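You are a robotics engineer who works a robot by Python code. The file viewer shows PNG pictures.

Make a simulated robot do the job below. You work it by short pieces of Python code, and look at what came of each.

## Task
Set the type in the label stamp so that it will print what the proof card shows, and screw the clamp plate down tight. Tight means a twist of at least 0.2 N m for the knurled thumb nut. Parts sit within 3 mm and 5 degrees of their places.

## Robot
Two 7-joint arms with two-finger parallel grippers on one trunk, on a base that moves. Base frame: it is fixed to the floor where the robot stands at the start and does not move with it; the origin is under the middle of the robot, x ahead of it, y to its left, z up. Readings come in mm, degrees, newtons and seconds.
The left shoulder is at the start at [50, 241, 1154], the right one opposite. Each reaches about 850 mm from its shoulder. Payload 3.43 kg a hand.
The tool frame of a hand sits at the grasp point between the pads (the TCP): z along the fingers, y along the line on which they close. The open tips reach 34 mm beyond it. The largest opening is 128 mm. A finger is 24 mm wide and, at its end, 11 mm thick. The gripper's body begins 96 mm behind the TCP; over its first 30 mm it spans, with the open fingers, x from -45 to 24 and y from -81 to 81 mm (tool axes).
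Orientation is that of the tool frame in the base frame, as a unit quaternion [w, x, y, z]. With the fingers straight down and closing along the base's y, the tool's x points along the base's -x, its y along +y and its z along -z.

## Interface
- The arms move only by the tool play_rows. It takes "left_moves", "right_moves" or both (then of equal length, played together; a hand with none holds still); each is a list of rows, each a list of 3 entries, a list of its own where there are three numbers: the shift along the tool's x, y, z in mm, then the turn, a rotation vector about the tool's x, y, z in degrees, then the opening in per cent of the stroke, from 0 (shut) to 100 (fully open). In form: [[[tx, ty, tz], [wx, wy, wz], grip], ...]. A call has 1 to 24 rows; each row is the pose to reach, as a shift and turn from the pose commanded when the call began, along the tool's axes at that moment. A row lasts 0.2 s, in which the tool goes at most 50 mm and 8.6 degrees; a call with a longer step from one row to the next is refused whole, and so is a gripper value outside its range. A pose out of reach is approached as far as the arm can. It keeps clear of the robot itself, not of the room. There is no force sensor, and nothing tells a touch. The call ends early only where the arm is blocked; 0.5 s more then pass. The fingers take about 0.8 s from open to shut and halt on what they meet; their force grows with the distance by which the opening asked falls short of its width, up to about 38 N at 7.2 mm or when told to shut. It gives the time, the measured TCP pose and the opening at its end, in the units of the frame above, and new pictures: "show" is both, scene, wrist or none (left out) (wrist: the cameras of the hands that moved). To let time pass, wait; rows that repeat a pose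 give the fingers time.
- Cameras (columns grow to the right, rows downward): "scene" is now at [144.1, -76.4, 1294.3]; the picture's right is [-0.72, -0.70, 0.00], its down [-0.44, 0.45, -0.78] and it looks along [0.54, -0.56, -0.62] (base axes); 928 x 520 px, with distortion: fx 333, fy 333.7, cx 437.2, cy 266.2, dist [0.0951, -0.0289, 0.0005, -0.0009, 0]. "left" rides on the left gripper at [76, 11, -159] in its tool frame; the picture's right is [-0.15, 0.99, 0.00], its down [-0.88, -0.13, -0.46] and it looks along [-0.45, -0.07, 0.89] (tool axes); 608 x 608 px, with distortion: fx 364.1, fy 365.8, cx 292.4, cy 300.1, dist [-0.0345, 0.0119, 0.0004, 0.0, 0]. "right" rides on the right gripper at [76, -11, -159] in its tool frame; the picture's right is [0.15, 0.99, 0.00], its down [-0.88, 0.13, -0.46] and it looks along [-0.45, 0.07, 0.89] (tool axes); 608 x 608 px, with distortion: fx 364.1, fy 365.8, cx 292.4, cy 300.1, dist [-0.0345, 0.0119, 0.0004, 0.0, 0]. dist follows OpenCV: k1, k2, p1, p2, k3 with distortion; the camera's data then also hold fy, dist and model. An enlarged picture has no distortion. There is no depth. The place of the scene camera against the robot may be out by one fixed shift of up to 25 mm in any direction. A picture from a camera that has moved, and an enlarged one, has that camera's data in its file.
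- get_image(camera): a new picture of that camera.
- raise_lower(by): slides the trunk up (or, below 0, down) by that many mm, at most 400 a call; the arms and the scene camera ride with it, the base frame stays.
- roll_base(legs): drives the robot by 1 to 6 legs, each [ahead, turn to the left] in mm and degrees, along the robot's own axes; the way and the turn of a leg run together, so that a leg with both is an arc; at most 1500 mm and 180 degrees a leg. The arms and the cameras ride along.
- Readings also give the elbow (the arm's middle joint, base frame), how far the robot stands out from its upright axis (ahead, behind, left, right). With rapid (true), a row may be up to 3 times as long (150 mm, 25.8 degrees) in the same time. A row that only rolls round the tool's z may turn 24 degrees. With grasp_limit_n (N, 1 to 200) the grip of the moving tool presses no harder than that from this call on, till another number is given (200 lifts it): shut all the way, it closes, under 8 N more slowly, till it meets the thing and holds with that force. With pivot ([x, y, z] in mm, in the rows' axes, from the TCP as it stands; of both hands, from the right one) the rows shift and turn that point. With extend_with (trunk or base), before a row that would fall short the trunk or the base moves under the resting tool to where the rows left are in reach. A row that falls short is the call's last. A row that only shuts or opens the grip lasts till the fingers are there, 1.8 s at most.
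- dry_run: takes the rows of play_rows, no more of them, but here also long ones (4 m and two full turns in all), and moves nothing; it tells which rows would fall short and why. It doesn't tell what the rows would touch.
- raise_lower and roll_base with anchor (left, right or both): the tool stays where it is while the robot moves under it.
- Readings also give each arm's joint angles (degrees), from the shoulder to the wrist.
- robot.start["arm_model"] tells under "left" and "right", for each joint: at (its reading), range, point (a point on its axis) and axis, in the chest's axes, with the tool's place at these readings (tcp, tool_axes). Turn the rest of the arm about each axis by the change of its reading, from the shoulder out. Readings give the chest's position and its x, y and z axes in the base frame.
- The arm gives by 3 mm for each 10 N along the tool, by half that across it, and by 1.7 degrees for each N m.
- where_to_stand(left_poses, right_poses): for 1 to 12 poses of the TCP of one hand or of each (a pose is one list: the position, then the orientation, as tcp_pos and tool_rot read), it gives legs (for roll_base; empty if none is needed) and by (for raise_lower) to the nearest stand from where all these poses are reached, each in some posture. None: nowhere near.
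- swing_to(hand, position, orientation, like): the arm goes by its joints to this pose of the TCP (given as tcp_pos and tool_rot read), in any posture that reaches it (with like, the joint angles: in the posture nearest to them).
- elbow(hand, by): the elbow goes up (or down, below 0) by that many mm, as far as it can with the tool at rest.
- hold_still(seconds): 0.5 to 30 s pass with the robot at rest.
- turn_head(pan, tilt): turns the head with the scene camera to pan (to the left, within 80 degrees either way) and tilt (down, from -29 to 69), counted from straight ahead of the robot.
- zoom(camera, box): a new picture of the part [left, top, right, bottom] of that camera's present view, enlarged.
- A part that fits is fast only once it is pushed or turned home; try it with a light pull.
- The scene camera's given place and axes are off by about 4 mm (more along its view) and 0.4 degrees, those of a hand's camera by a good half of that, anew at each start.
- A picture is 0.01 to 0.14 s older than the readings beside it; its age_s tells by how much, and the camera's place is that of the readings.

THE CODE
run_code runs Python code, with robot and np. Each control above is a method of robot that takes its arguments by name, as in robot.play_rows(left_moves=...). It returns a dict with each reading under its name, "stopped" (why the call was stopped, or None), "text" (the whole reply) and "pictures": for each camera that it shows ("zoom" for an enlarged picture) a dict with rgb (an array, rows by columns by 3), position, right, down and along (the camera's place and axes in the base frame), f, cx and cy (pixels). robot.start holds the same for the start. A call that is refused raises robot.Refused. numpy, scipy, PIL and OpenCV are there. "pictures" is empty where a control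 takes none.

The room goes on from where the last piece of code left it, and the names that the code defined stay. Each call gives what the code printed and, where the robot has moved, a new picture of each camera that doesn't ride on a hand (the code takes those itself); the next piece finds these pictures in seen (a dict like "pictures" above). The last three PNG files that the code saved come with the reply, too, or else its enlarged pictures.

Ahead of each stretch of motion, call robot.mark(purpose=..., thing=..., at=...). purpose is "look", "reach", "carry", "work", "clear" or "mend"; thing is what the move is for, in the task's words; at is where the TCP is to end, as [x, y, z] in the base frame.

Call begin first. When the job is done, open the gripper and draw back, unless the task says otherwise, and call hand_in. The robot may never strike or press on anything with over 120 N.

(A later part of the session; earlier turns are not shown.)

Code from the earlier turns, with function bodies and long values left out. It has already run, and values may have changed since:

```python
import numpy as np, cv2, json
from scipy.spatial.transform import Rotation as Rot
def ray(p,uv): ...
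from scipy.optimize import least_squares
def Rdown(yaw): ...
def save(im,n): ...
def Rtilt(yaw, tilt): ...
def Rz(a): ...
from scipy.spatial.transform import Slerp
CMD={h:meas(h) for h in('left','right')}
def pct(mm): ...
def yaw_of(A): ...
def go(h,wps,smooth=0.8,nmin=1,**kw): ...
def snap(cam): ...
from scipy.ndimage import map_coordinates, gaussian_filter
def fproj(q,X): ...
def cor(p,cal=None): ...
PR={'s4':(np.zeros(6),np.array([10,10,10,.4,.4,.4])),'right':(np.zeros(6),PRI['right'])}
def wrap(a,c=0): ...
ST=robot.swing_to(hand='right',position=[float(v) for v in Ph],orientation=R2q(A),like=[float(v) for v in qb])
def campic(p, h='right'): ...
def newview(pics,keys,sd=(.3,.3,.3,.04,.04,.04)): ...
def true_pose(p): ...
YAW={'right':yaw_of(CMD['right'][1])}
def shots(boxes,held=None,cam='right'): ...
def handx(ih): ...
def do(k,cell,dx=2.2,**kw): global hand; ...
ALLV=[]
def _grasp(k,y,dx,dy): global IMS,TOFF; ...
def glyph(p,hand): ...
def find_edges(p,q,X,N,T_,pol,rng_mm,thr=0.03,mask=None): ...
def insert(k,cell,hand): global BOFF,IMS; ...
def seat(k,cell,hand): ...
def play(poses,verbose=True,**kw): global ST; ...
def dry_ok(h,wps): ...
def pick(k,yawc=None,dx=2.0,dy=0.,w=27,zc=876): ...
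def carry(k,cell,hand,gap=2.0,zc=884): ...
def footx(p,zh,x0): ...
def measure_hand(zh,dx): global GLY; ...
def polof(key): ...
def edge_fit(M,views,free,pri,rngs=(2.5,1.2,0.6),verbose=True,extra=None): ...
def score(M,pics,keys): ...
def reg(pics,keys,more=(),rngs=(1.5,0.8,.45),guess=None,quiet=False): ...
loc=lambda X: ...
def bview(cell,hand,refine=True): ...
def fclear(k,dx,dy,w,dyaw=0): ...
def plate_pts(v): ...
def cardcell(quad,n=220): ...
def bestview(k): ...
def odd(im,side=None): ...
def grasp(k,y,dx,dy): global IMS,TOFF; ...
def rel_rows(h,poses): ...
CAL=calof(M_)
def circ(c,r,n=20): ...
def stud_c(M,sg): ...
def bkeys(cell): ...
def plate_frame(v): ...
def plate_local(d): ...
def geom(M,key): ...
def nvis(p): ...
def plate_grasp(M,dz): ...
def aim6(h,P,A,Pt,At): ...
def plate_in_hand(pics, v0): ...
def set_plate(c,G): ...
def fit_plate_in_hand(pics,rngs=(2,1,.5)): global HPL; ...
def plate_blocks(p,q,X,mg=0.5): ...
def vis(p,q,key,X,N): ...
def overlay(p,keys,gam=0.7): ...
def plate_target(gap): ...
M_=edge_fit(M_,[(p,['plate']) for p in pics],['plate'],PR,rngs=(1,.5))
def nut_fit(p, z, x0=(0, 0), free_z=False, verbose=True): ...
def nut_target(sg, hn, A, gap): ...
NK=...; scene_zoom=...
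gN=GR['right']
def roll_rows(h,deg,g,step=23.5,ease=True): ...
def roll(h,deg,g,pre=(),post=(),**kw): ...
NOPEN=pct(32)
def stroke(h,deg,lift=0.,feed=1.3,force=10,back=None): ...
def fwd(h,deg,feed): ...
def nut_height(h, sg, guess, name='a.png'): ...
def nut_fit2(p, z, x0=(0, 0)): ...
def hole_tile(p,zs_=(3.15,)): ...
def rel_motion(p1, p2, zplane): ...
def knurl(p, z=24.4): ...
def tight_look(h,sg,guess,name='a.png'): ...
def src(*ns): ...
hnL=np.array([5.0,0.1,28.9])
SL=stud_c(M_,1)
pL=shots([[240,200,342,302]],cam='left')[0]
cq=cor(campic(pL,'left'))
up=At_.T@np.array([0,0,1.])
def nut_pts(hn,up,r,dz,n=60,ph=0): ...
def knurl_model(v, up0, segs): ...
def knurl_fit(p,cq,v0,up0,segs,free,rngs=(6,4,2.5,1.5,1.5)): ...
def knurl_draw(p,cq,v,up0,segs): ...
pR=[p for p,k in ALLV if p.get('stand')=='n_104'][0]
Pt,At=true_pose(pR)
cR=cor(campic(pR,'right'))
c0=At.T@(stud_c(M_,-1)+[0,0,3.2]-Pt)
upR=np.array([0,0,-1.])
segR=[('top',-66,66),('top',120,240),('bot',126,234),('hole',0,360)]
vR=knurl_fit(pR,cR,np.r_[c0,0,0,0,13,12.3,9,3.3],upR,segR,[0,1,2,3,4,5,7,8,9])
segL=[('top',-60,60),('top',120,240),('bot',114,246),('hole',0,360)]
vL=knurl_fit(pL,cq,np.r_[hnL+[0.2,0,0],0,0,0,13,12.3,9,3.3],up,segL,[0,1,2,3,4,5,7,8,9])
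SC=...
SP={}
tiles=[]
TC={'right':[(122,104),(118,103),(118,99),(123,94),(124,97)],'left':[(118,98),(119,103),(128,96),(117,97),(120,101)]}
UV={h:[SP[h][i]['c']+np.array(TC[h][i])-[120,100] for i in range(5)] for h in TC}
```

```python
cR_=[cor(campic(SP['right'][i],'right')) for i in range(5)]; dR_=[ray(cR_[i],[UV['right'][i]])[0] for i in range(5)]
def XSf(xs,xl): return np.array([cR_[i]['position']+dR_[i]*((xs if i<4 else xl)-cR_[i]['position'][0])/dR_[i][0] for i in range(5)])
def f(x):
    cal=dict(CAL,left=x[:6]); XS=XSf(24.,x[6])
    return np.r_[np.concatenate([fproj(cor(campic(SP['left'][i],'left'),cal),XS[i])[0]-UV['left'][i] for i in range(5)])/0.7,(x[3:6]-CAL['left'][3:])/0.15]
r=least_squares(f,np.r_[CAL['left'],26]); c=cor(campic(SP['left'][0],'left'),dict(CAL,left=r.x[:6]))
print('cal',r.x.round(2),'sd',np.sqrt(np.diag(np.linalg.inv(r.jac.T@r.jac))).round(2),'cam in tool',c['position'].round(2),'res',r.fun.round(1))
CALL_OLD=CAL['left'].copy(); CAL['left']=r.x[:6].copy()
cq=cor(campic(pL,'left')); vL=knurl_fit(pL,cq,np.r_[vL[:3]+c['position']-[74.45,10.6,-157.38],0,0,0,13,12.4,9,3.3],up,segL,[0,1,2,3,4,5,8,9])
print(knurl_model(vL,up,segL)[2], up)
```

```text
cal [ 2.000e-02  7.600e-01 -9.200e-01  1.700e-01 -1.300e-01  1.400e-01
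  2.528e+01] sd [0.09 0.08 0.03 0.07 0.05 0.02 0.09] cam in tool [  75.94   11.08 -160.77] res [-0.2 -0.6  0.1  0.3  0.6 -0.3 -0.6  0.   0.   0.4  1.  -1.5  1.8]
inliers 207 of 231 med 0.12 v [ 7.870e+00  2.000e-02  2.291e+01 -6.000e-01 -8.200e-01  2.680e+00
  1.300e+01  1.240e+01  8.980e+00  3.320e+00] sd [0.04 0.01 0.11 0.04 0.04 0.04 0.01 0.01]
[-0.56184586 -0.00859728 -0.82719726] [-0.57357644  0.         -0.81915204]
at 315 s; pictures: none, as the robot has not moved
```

```python
hnL=vL[:3].copy(); AZ=-62.; AL=Rtilt(AZ,34.2)
Ph=nut_target(1,hnL,AL,12.); P0,A0=CMD['left']
w=[(P0+0.55*(Ph-P0)*[1,1,0]+[0,0,4],Rtilt(25+(AZ-25)*0.66,34.6),0),(Ph+[8,10,30],AL,0),(Ph,AL,0,18)]
print(Ph.round(1))
if dry_ok('left',w):
    robot.mark(purpose='carry',thing='knurled thumb nut (left stud)',at=[float(v) for v in nut_target(1,hnL,AL,-4.3).round(0)])
    go('left',w)
    pw=snap('left'); save(pw['rgb'],'a.png'); ps_=scene_zoom(SL+[0,0,12],'b.png',half=78)
```

```text
[ 593.8 -310.4  866.4]
left t 318.2 P [ 593.5 -310.8  864.2] dP [-0.3 -0.4 -2.2] dR [ 0.04 -0.29 -0.01] yaw -62.0 open 23.0 q [99.8, 63.5, -125.0, 137.2, -126.7, 38.6, -146.4] cz 1157.6
at 318 s; pictures: scene, a.png, b.png
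```

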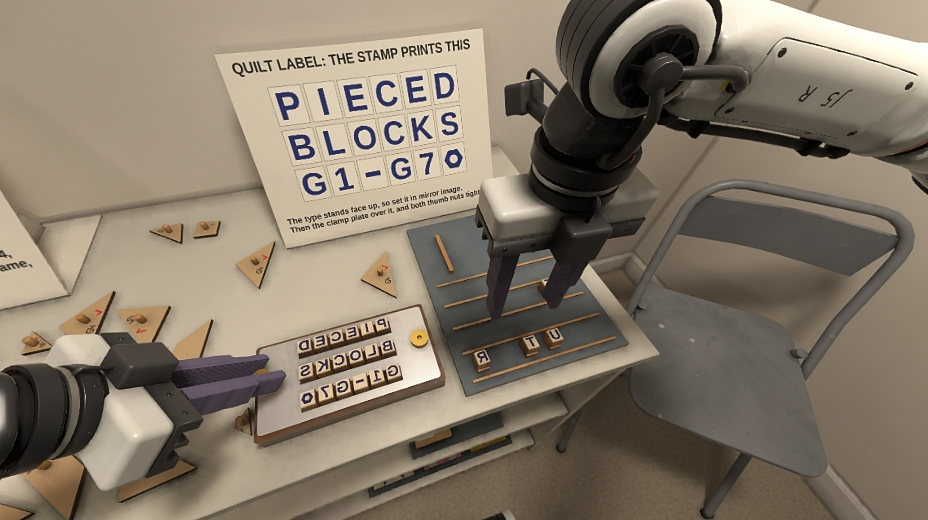

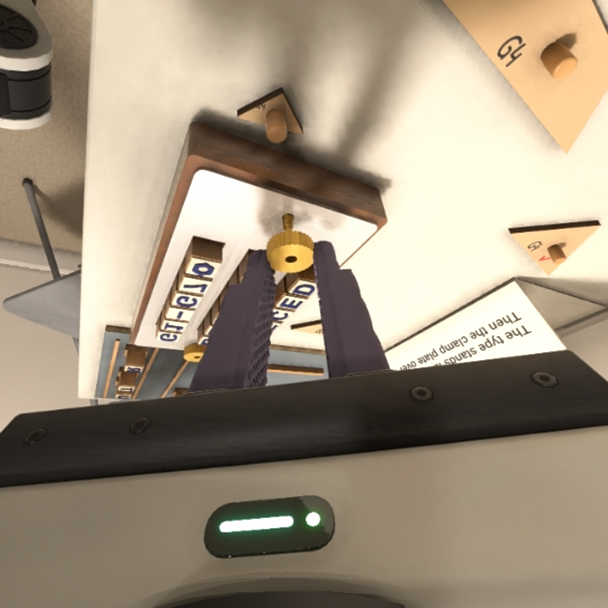

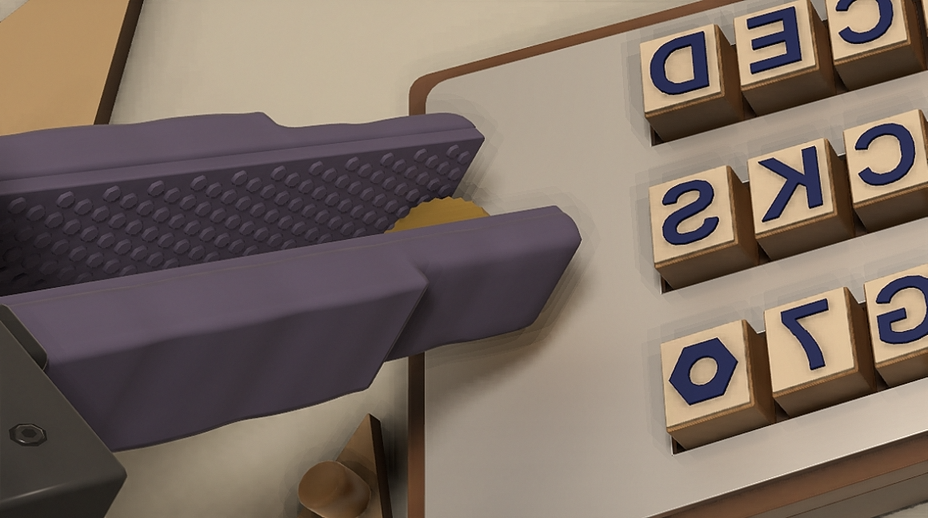

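```python
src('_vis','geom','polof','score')
LB=[[240,190,342,292],[120,110,400,390],[150,215,270,335]]
pics=shots(LB,held=hnL+[0,0,4],cam='left')
Pt,At,n,per=reg(pics,NK,rngs=(3,1.5,.8,.45),guess=np.zeros(3))
save(np.hstack([overlay(p,NK+['stud']) if False else overlay(p,NK) for p in pics]),'a.png')
```

```text
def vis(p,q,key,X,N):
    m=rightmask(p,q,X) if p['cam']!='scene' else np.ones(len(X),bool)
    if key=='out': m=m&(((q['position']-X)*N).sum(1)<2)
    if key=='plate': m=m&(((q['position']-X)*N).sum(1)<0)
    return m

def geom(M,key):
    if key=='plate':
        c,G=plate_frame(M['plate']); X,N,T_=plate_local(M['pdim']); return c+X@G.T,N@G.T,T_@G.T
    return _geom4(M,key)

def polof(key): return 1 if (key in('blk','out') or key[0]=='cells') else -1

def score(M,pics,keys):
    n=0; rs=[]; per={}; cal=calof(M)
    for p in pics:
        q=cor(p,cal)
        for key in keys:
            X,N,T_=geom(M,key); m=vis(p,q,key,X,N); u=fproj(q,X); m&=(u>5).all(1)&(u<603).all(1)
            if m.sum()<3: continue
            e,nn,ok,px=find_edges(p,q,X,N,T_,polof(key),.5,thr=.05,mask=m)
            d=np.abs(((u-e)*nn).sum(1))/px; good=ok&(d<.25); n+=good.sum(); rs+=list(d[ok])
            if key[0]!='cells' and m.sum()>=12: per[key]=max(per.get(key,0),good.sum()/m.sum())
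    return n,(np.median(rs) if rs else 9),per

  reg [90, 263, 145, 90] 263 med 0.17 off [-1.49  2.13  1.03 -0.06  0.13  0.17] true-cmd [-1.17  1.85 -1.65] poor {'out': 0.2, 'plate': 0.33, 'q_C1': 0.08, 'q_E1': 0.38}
at 318 s; pictures: a.png
```

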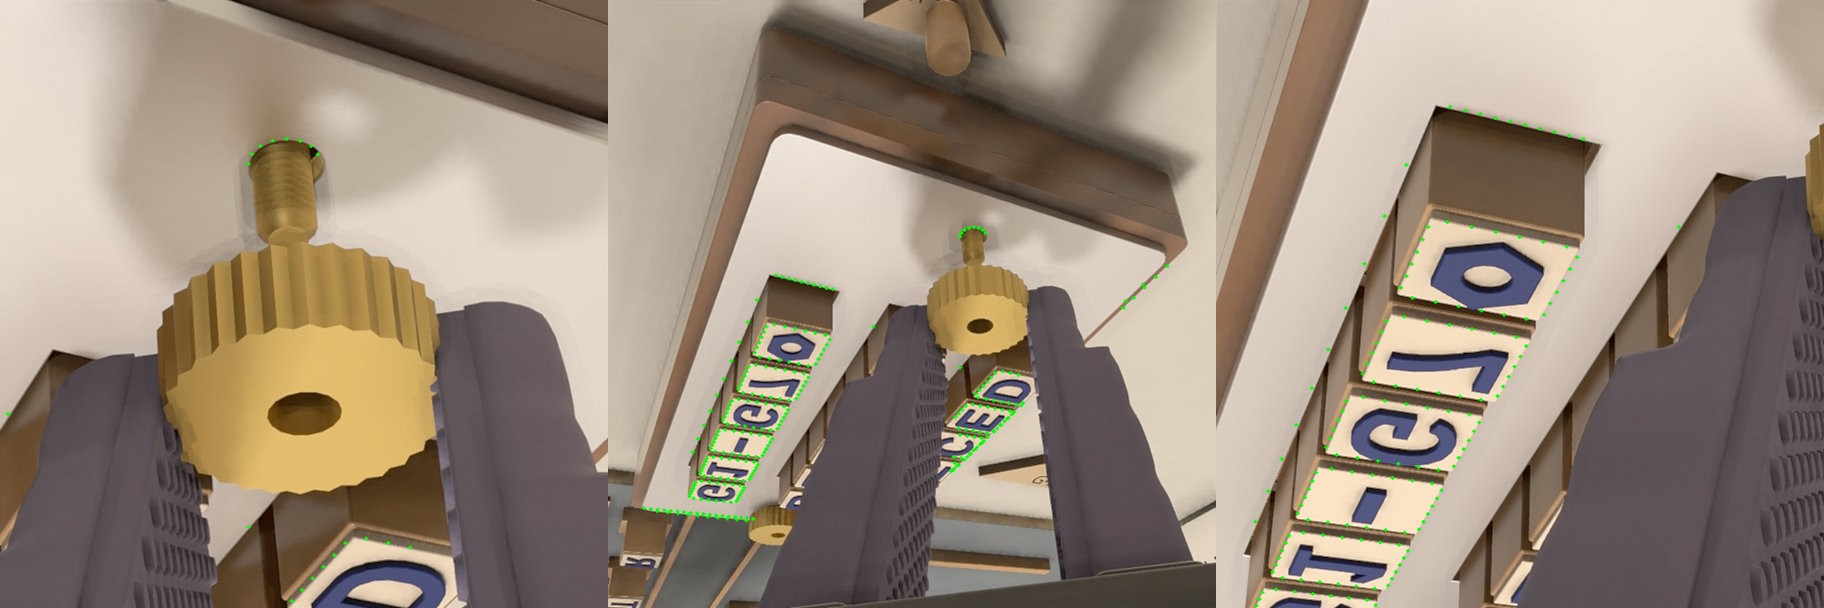

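```python
def dots(p,q,Xs,k=1.5,gam=.7,cols=((0,255,0),(255,0,0),(0,128,255))):
    im=cv2.resize((255*(p['rgb']/255.)**gam).astype(np.uint8),None,fx=k,fy=k,interpolation=cv2.INTER_CUBIC)
    for X,c in zip(Xs,cols):
        for u in fproj(q,X):
            if np.all(np.abs(u)<5000): cv2.circle(im,(int((u[0]+.5)*k),int((u[1]+.5)*k)),1,c,-1)
    return im
cq=cor(campic(pics[0],'left')); v2=knurl_fit(pics[0],cq,vL,up,segL,[0,1,2,3,4,5]); upn=knurl_model(v2,up,segL)[2]
print('nut top vs stud',(Pt+At@v2[:3]-SL).round(2),'axis',(At@upn).round(4),'underside',(Pt+At@(v2[:3]-12*upn)-SL).round(2))
Xp=geom(M_,'plate')[0]
a=np.hstack([dots(p,cor(p),[Xp,circ(SL,2.1,16)[0],circ(SL-[0,0,2.5],3,16)[0]]) for p in pics[:2]]); save(a,'a.png')
ps2=scene_zoom(SL+[5,-25,12],None,half=78); ps3=scene_zoom(SL+[-10,-90,12],None,half=130)
kS=newview([ps2,ps3],None,(1.5,1.5,1.5,.1,.1,.1)); M_[kS]=CAL['s4'].copy(); PR[kS]=(CAL['s4'].copy(),PR[kS][1]); 
FK=[k for k in NK if k.startswith('q_')]
Mx=edge_fit(M_,[(ps2,FK+['out']),(ps3,FK+['out'])],[kS],PR,rngs=(2.5,1.5,.8,.45)); M_[kS]=Mx[kS]; CAL[kS]=Mx[kS]; print(Mx[kS].round(2),score(M_,[ps2,ps3],FK)[:2])
Xn=Pt+knurl_model(v2,up,[('top',0,360)])[0]@At.T
save(dots(ps2,cor(ps2),[np.concatenate([geom(M_,k)[0] for k in FK+['out']]),Xn],k=2),'b.png')
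```

```text
inliers 217 of 231 med 0.13 v [ 7.97  0.05 22.68 -0.76 -1.04 -9.27 13.   12.4   8.98  3.32] sd [0.02 0.01 0.06 0.04 0.03 0.04]
nut top vs stud [-1.14  2.05 22.49] axis [-0.016  -0.0014  0.9999] underside [-0.94  2.07 10.49]
n 866 median |r| 0.26
[ 1.95 -9.62  1.48  0.04  0.22 -0.1 ] (np.int64(298), np.float64(0.16787104335112557))
at 318 s; pictures: a.png, b.png
```

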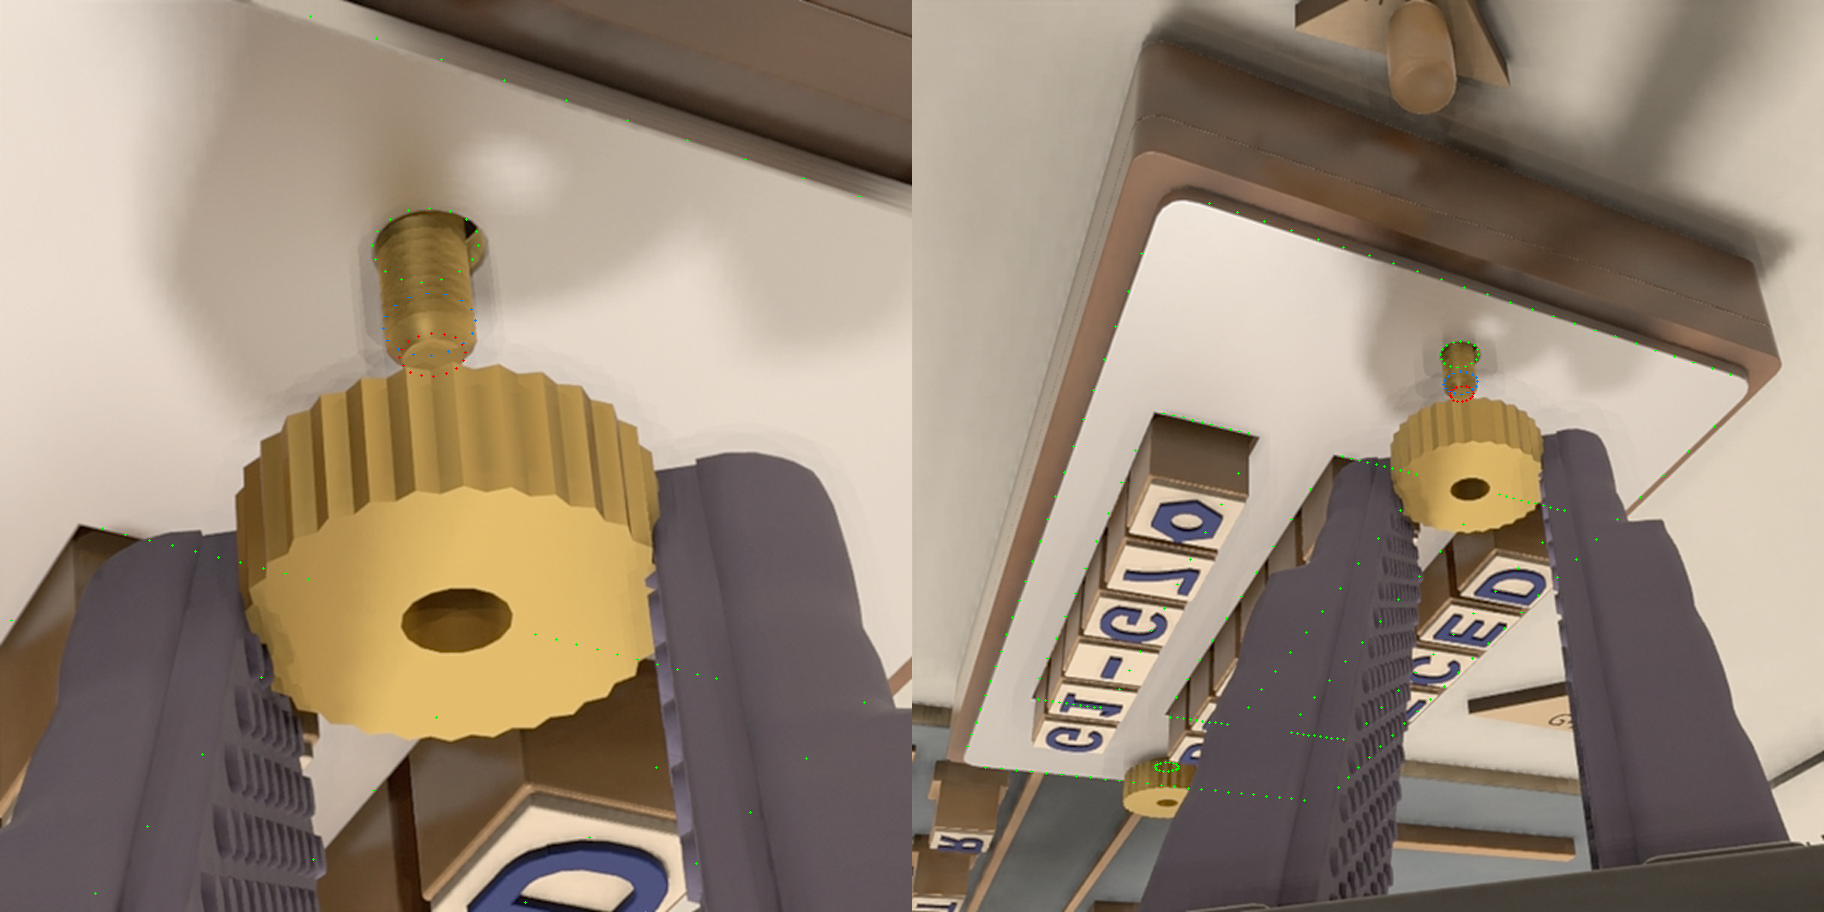

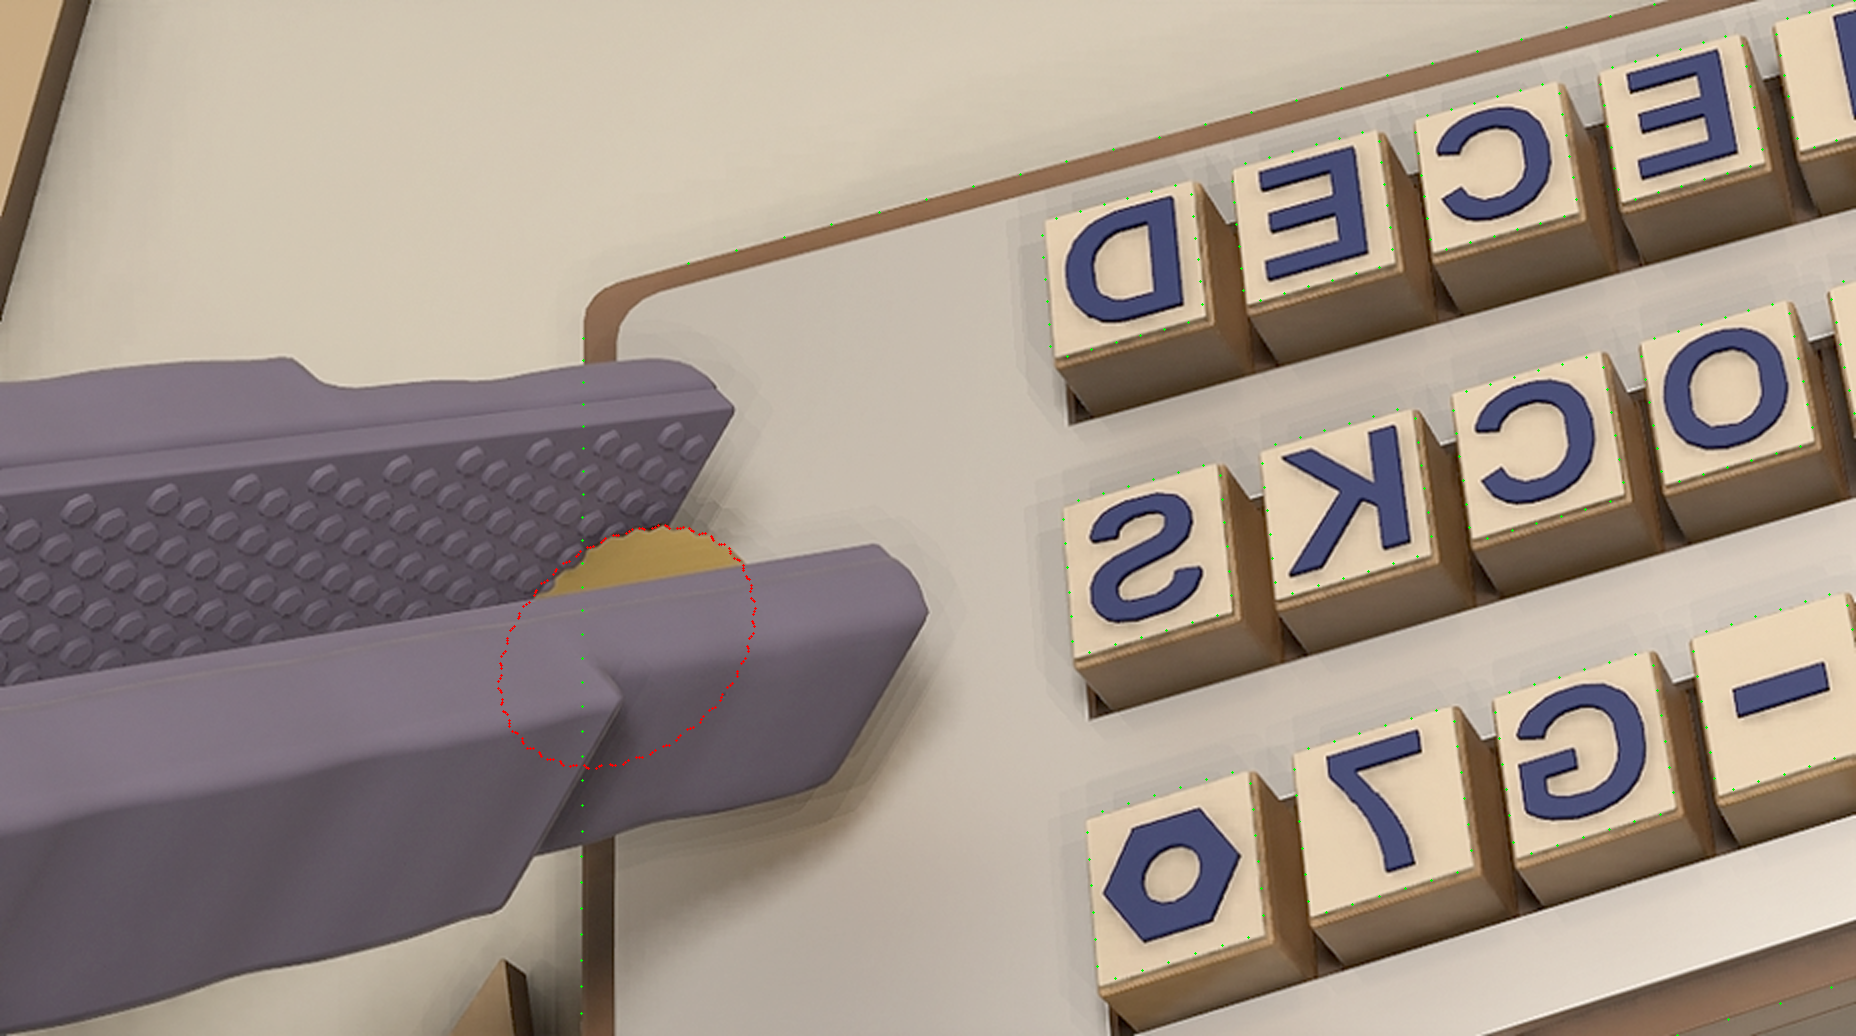

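```python
def left_aim(Pt,At,v,gap,shift=(0,0)):
    upn=knurl_model(v,up,segL)[2]; a=At@upn; ax=np.cross(a,[0,0,1.]); Rr=Rot.from_rotvec(ax).as_matrix(); A=Rr@At
    P=SL+[shift[0],shift[1],gap]-A@(v[:3]-12*upn); return aim6('left',P,A,Pt,At)
def left_look(guess,v0,name='a.png'):
    pics=shots(LB,held=hnL+[0,0,4],cam='left'); Pt,At,n,per=reg(pics,NK,rngs=(1.5,.8,.45),guess=guess)
    v=knurl_fit(pics[0],cor(campic(pics[0],'left')),v0,up,segL,[0,1,2,3,4,5]); upn=knurl_model(v,up,segL)[2]
    print('axis',(At@upn).round(4),'underside vs stud',(Pt+At@(v[:3]-12*upn)-SL).round(2))
    save(np.hstack([dots(p,cor(p),[geom(M_,'plate')[0],circ(SL,2.1,16)[0],circ(SL-[0,0,2.5],3,16)[0]]) for p in pics[:2]]),name); return Pt,At,v,pics
GL=Pt-CMD['left'][0]
P1,A1=left_aim(Pt,At,v2,1.5); print((P1-CMD['left'][0]).round(2))
go('left',[(P1+[0,0,3],A1,0,8),(P1,A1,0,5)])
Pt,At,v2,pics=left_look(GL,v2)
```

```text
[ 1.51 -2.02 -8.95]
left t 319.2 P [ 595.6 -312.3  855. ] dP [ 0.3  0.1 -2.4] dR [-0.1  -0.1   0.09] yaw -61.9 open 23.0 q [98.5, 62.5, -125.1, 135.6, -126.3, 37.4, -146.5] cz 1157.5
  reg [215, 135, 215, 213] 215 med 0.19 off [-1.79  2.29 -0.36  0.02  0.19  0.15] true-cmd [-1.58  2.08 -2.18] poor {'out': 0.18, 'plate': 0.38, 'q_G1': 0.33, 'q_C1': 0.15}
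inliers 213 of 231 med 0.13 v [ 7.98  0.05 22.72 -0.65 -0.89  2.69 13.   12.4   8.98  3.32] sd [0.02 0.01 0.06 0.04 0.03 0.04]
axis [ 0.007  -0.0011  1.    ] underside vs stud [-0.6   0.21  0.93]
at 319 s; pictures: scene, a.png
```

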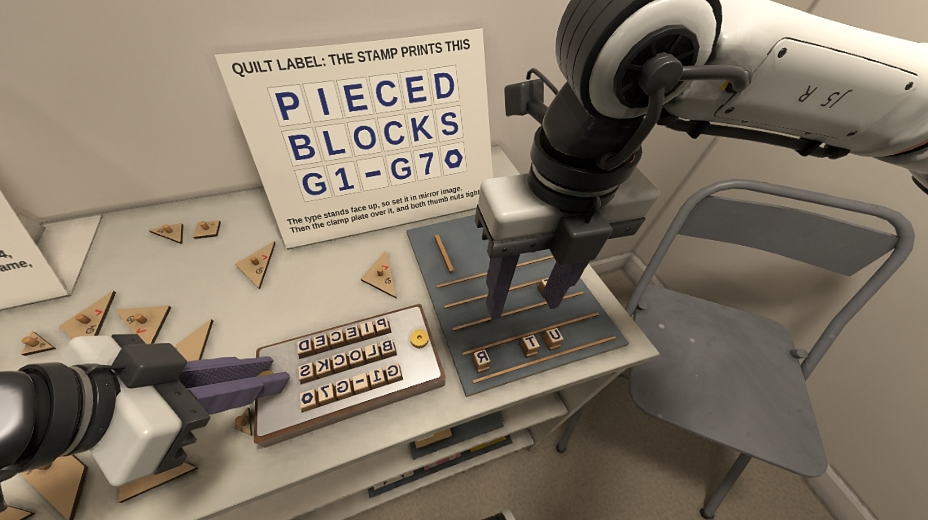

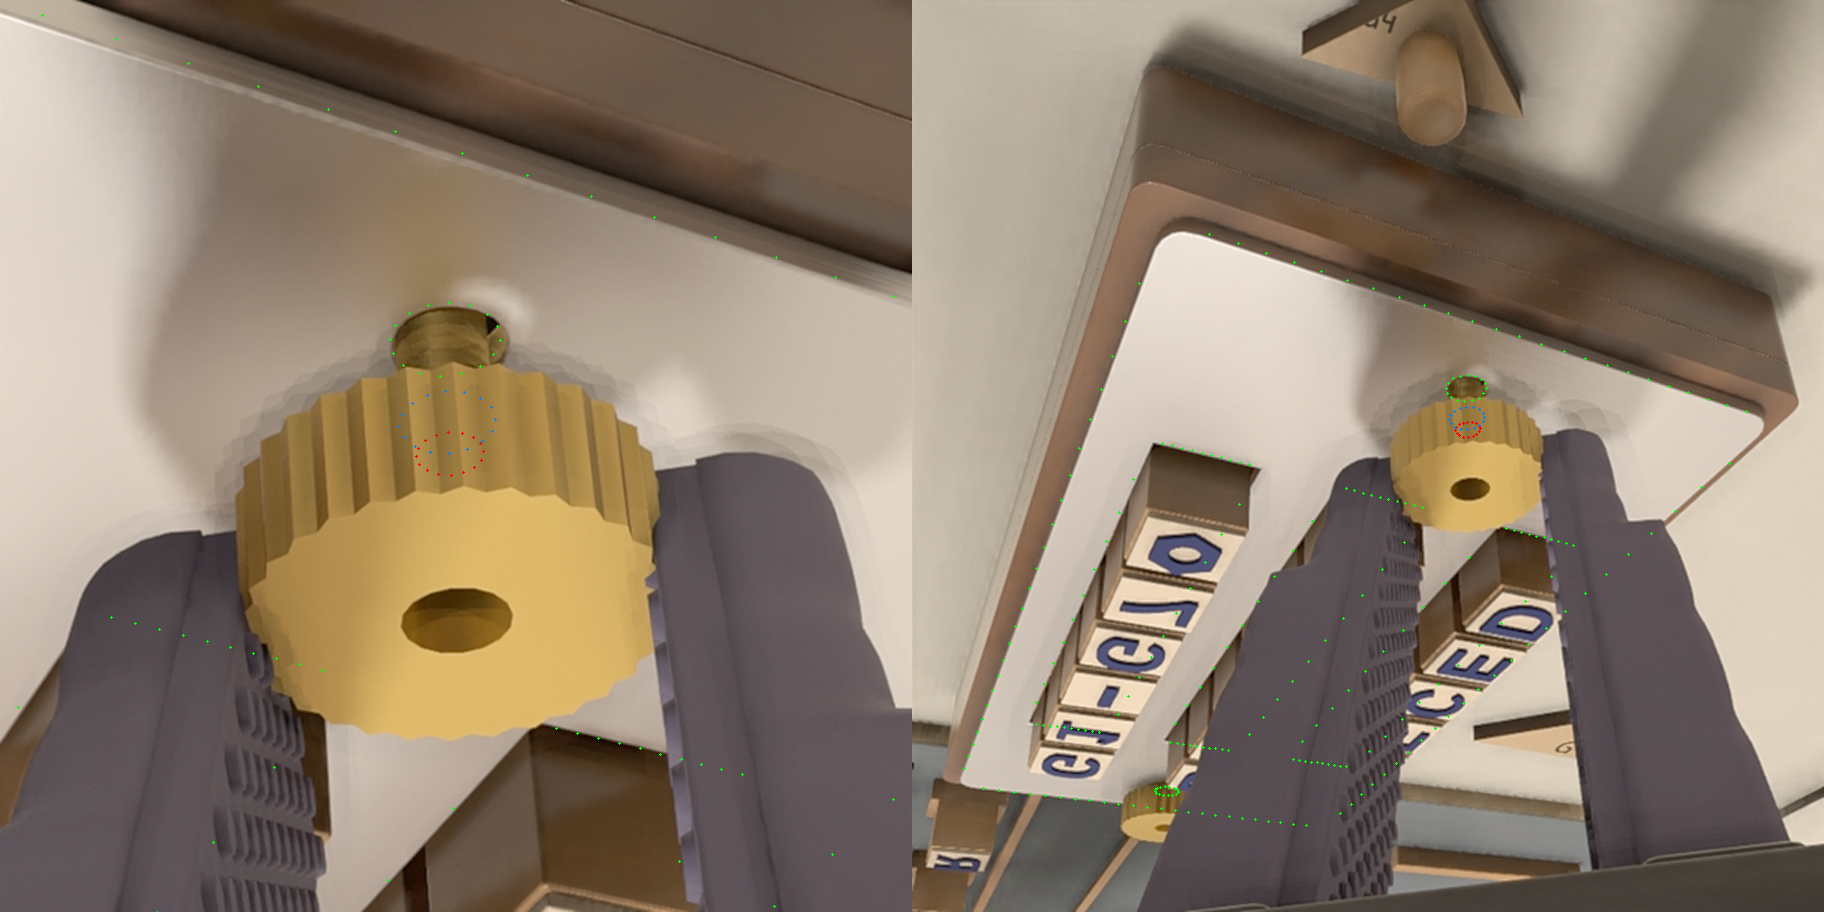

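```python
GL=Pt-CMD['left'][0]; P0,A0=CMD['left']
P1=P0+[0.45,-0.35,-5.7]
play({'left':[(P0+[0.45,-0.35,-1.2],A0,0),(P0+[0.45,-0.35,-3.4],A0,0),(P1,A0,0)]})
Pt,At,v2,pics=left_look(GL,v2)
```

```text
left t 320.2 P [ 596.  -313.1  850.9] dP [ 0.2 -0.3 -0.8] dR [ 0.02 -0.17  0.03] yaw -62.0 open 23.0 q [97.5, 62.1, -125.1, 135.1, -127.5, 37.0, -146.1] cz 1157.5
  reg [209, 210, 175, 211] 211 med 0.17 off [-1.29  1.06  0.73 -0.06  0.16  0.14] true-cmd [-1.21  1.74 -1.14] poor {'out': 0.2, 'q_G1': 0.33, 'q_C1': 0.46, 'q_1': 0.33, 'q_E1': 0.48}
inliers 208 of 231 med 0.12 v [ 8.05  0.05 22.55 -0.58 -0.84  2.71 13.   12.4   8.98  3.32] sd [0.02 0.01 0.07 0.04 0.03 0.04]
axis [ 0.0056 -0.0016  1.    ] underside vs stud [ 0.24 -0.33 -3.62]
at 320 s; pictures: scene, a.png
```

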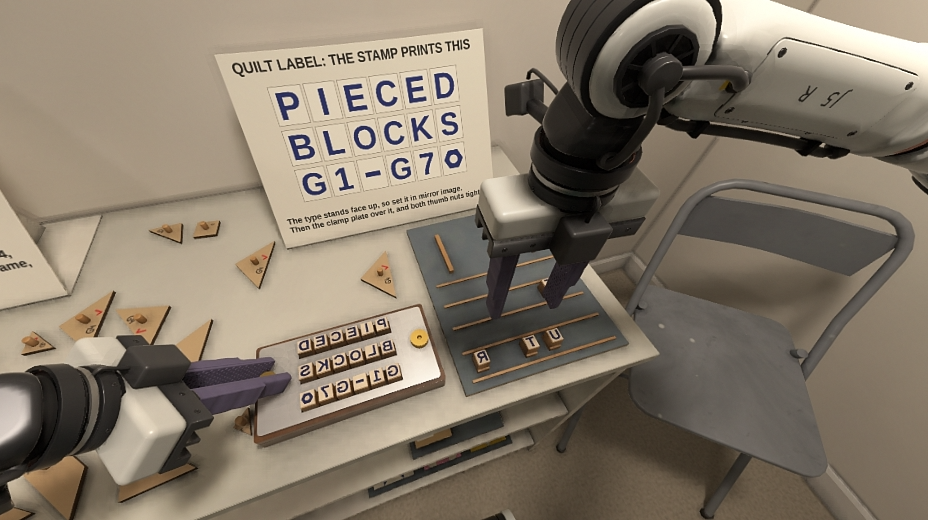

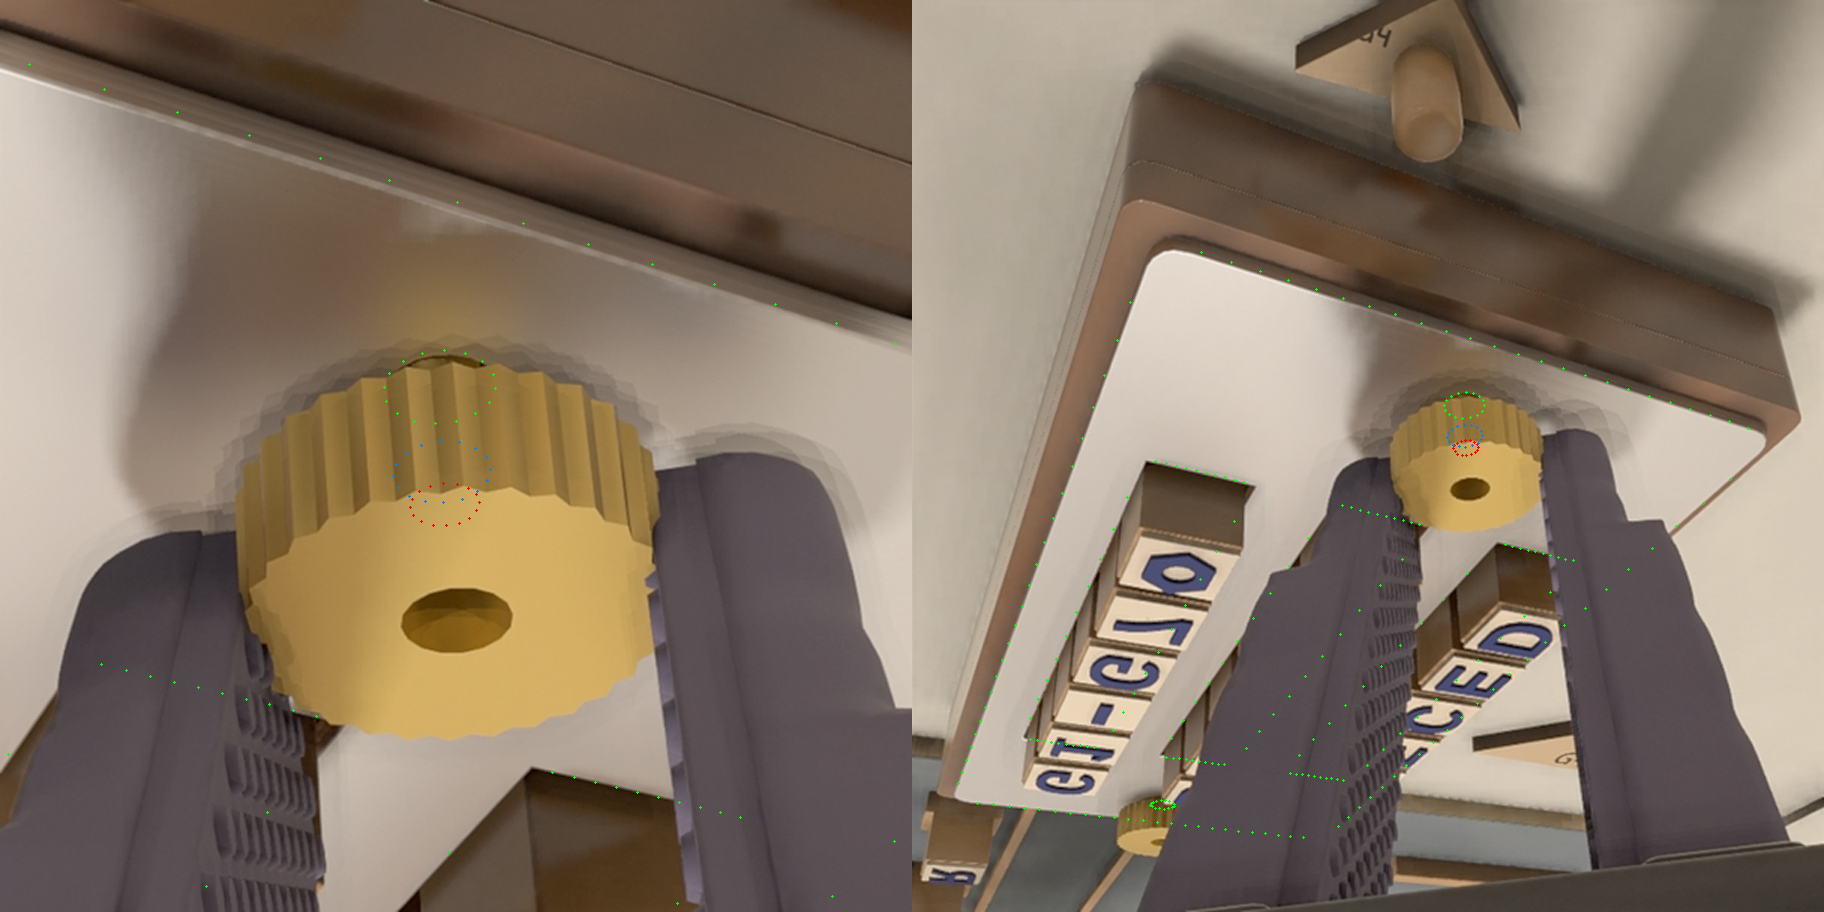

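```python
GL=np.array([-1.3,1.8,-1.8]); P0,A0=CMD['left']; g34=pct(34)
Pn=SL+[0,0,8.3]-GL   # the nut's top, in commanded terms
h0=A0.T@(Pn-P0); h1=np.array([0,0,24.4]); A1=Rdown(-50.); sl=Slerp([0,1],Rot.from_matrix([A0,A1])); ps=[(P0,A0,g34)]
for s_ in (0.1,0.26,0.45,0.64,0.8,0.93,1.0):
    A=sl(s_).as_matrix(); ps.append((Pn-A@(h0+(h1-h0)*s_),A,g34))
print(h0.round(2),[round(float(min((P+GL+A@[x,0,35])[2] for x in(-12,12))),1) for P,A,g in ps])
r=robot.dry_run(left_moves=rel_rows('left',ps)); print(r['text'])
if 'fall short' not in r['text']:
    robot.mark(purpose='reach',thing='knurled thumb nut (left stud), new grip from above',at=[float(v) for v in ps[-1][0].round(0)])
    play({'left':ps}); YAW['left']=-50.
    LV=[[238,208,358,328],[40,10,560,420],[150,110,440,400]]
    pics=shots(LV,held=np.array([0,0,20.]),cam='left'); Pt,At,n,per=reg(pics,NK,rngs=(2.5,1.5,.8,.45),guess=GL)
    save(np.hstack([overlay(p,NK) for p in pics]),'a.png'); print((Pt-SL).round(2),At[:,2].round(4))
```

```text
[ 7.98  0.04 21.88] [814.2, 813.8, 813.5, 813.5, 814.2, 815.1, 816.1, 816.7]
every row is in reach
left t 322.4 P [ 596.8 -317.8  851.6] dP [-1.3  0.  -1.9] dR [-0.1   0.05 -0.16] yaw -50.2 open 33.8 q [107.3, 33.5, -121.4, 118.3, -86.9, 64.2, -141.9] cz 1148.2
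  reg [225, 225, 225, 225] 225 med 0.16 off [-0.06  2.13  0.66  0.08  0.11  0.21] true-cmd [-1.19  1.76 -0.42] poor {'q_1': 0.38}
[ 0.11 -0.04 34.08] [-0.0027 -0.0023 -1.    ]
at 322 s; pictures: scene, a.png
```

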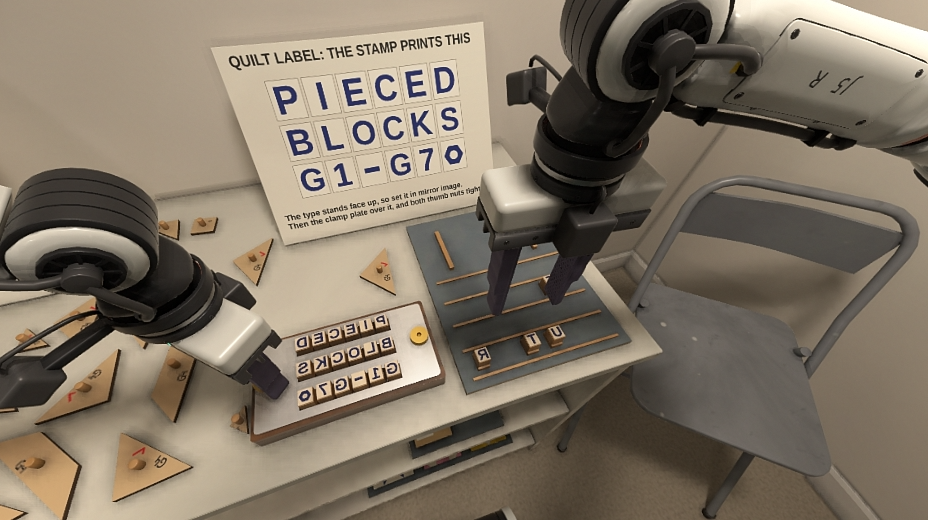

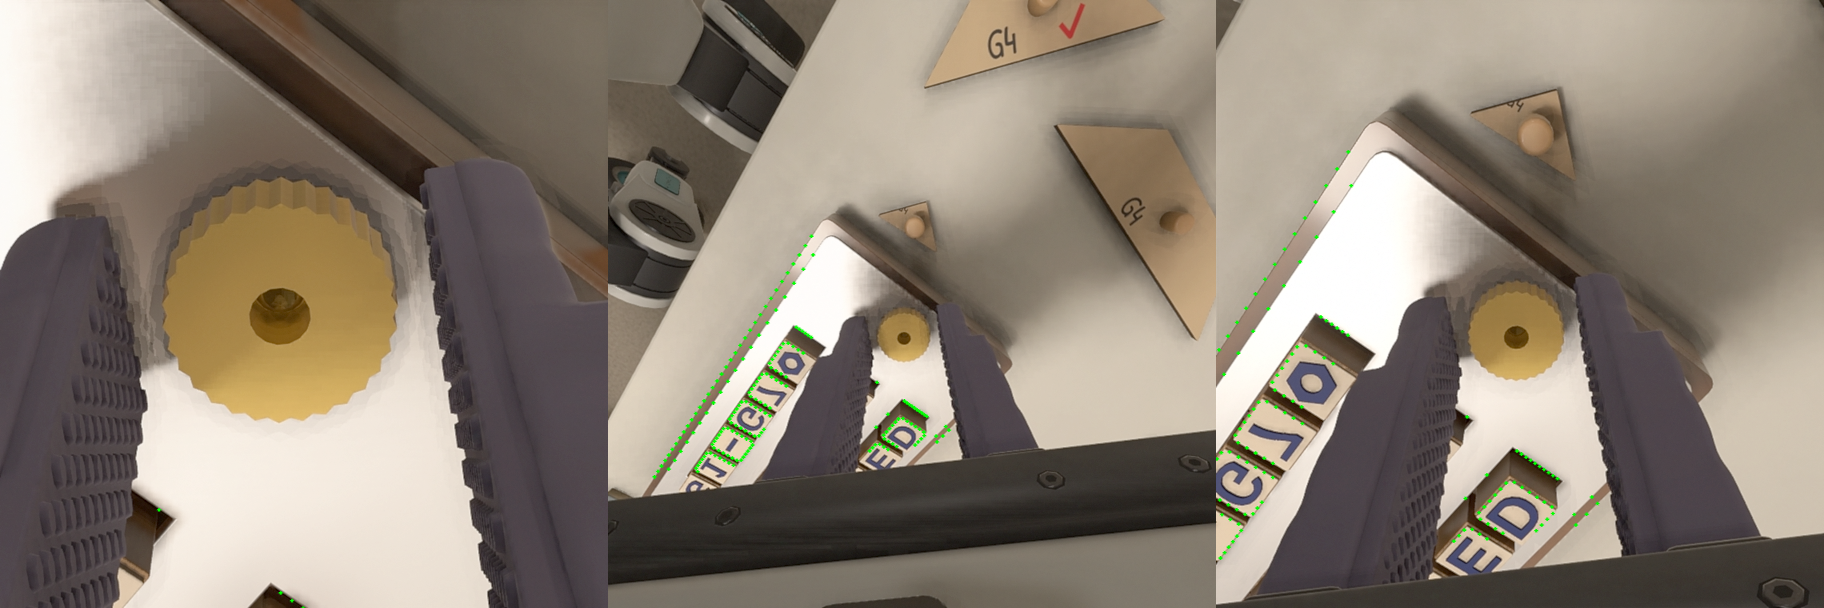

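```python
segV=[('top',-60,60),('top',120,240),('bot',126,234),('hole',0,360)]
def lnut(guess,name='a.png',pics=None,z0=24.5):
    if pics is None:
        pics=shots(LV,held=np.array([0,0,20.]),cam='left'); Pt,At,n,per=reg(pics,NK,rngs=(2.,1.2,.8,.45),guess=guess,quiet=True)
    else: Pt,At=true_pose(pics[0]); n=-1
    cq=cor(campic(pics[0],'left')); c=nut_fit(pics[0],z0,verbose=False)
    v=knurl_fit(pics[0],cq,np.r_[c,0,0,0,13,12.4,9,3.32],upR,segV,[0,1,2,3,4,5],rngs=(5,3,2,1.5)); upn=knurl_model(v,upR,segV)[2]; yw=yaw_of(At)
    print('  n',n,'true-cmd',(Pt-CMD['left'][0]).round(2),'TCP vs stud',(Pt-SL).round(2),'nut top vs stud',(Pt+At@v[:3]-SL).round(2),'axis',(At@upn)[:2].round(3),'\n  lag %.2f'%wrap(yw-yaw_of(CMD['left'][1])),'knurl in hand (cw) %.2f'%((-v[5]+6)%12-6),'nut angle (cw, mod 12) %.2f'%((-v[5]-yw)%12),'open',ST['left_opening'],'j7',ST['left_joint angles'][6])
    save(np.hstack([cv2.resize(knurl_draw(pics[0],cq,v,upR,segV),(608,608),interpolation=cv2.INTER_AREA),overlay(pics[1],NK)]),name); return Pt,At,v,pics
Pt,At,v3,_=lnut(GL,pics=pics,z0=26)
P0,A0=CMD['left']; back=303
ps=[(P0+[-0.1,0,-1.6],A0@Rz(-7),NOPEN)]; n=int(np.ceil((back-7)/23.8)); ps+=[(ps[0][0],A0@Rz(-7-(back-7)*(i+1)/n),NOPEN) for i in range(n)]; ps.append((ps[0][0],ps[-1][1],gN))
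print(robot.dry_run(left_moves=rel_rows('left',ps))['text'], ST["left joints allow a turn about the tool's z of"])
```

```text
inliers 217 of 219 med 0.12 v [-1.200e-01 -1.000e-02  2.695e+01 -3.000e-01  2.200e-01 -8.830e+00
  1.300e+01  1.240e+01  9.000e+00  3.320e+00] sd [0.02 0.01 0.05 0.07 0.05 0.04]
  n -1 true-cmd [-1.19  1.76 -0.42] TCP vs stud [ 0.11 -0.04 34.08] nut top vs stud [ 0.11 -0.2   7.13] axis [ 0.001 -0.004] 
  lag -0.04 knurl in hand (cw) -3.17 nut angle (cw, mod 12) 10.87 open 33.8 j7 -141.9
every row is in reach [30.0, -320.0]
at 322 s; pictures: scene, a.png
```

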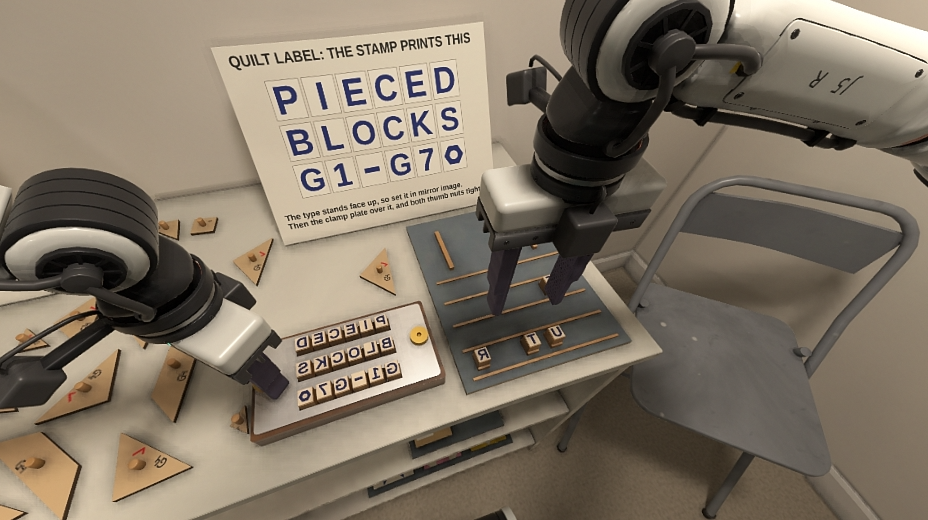

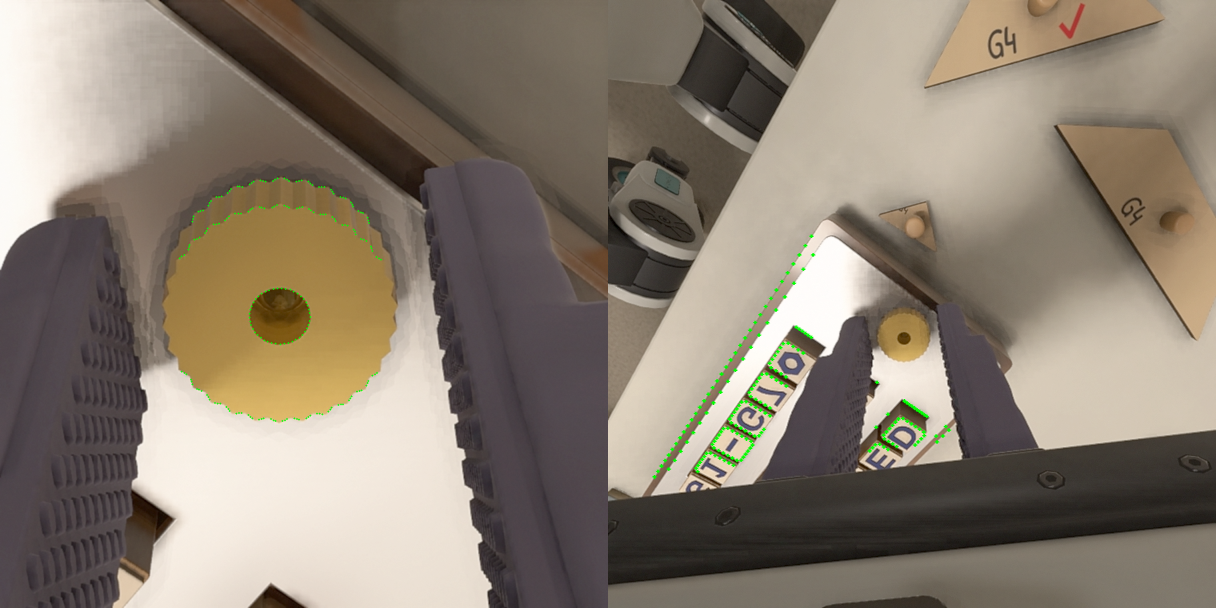

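```python
GL=np.array([-1.2,1.8,-0.4]); P0,A0=CMD['left']; back=303
ps=[(P0+[-0.1,-0.05,-2.6],A0@Rz(-7),NOPEN)]; n=int(np.ceil((back-7)/23.8)); ps+=[(ps[0][0],A0@Rz(-7-(back-7)*(i+1)/n),NOPEN) for i in range(n)]; ps.append((ps[0][0],ps[-1][1],gN))
robot.mark(purpose='work',thing='knurled thumb nut (left stud): screw down',at=[597,-316,847])
r=play({'left':ps},grasp_limit_n=16); YAW['left']+=back
Pt,At,v3,pics=lnut(GL,'b.png')
if not r['stopped'] and np.linalg.norm((Pt-SL)[:2])<1.0:
    fwd('left',321,2.0); Pt,At,v3,pics=lnut(GL)
```

```text
left t 326.4 P [ 597.  -317.8  850.2] dP [-1.   0.1 -0.7] dR [-0.05 -0.32  0.17] yaw -106.8 open 23.6 q [113.5, 29.4, -129.2, 118.4, -83.3, 57.2, 161.3] cz 1146.4
inliers 202 of 219 med 0.12 v [-0.36  0.04 23.72  0.3   0.11 -0.12 13.   12.4   9.    3.32] sd [0.02 0.01 0.05 0.08 0.05 0.04]
  n 107 true-cmd [-1.19  1.71 -1.29] TCP vs stud [ 1.000e-02 -1.400e-01  3.061e+01] nut top vs stud [ 0.04 -0.47  6.89] axis [ 0.    -0.004] 
  lag 0.07 knurl in hand (cw) 0.12 nut angle (cw, mod 12) 11.05 open 23.6 j7 161.3
left t 329.8 P [ 598.  -318.8  847.7] dP [-0.  -0.9 -1.2] dR [-0.03  0.16 -0.14] yaw -68.1 open 23.5 q [106.4, 33.3, -121.3, 117.8, -87.3, 64.3, -160.0] cz 1147.6
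inliers 199 of 219 med 0.13 v [-0.3  -0.03 23.56 -0.26  0.17  0.71 13.   12.4   9.    3.32] sd [0.02 0.01 0.05 0.08 0.06 0.04]
  n 114 true-cmd [-1.12  1.65 -0.29] TCP vs stud [ 0.08 -0.2  29.61] nut top vs stud [ 0.04 -0.45  6.05] axis [ 0.002 -0.006] 
  lag -0.25 knurl in hand (cw) -0.71 nut angle (cw, mod 12) 7.53 open 23.5 j7 -160.0
at 330 s; pictures: scene, b.png, a.png
```

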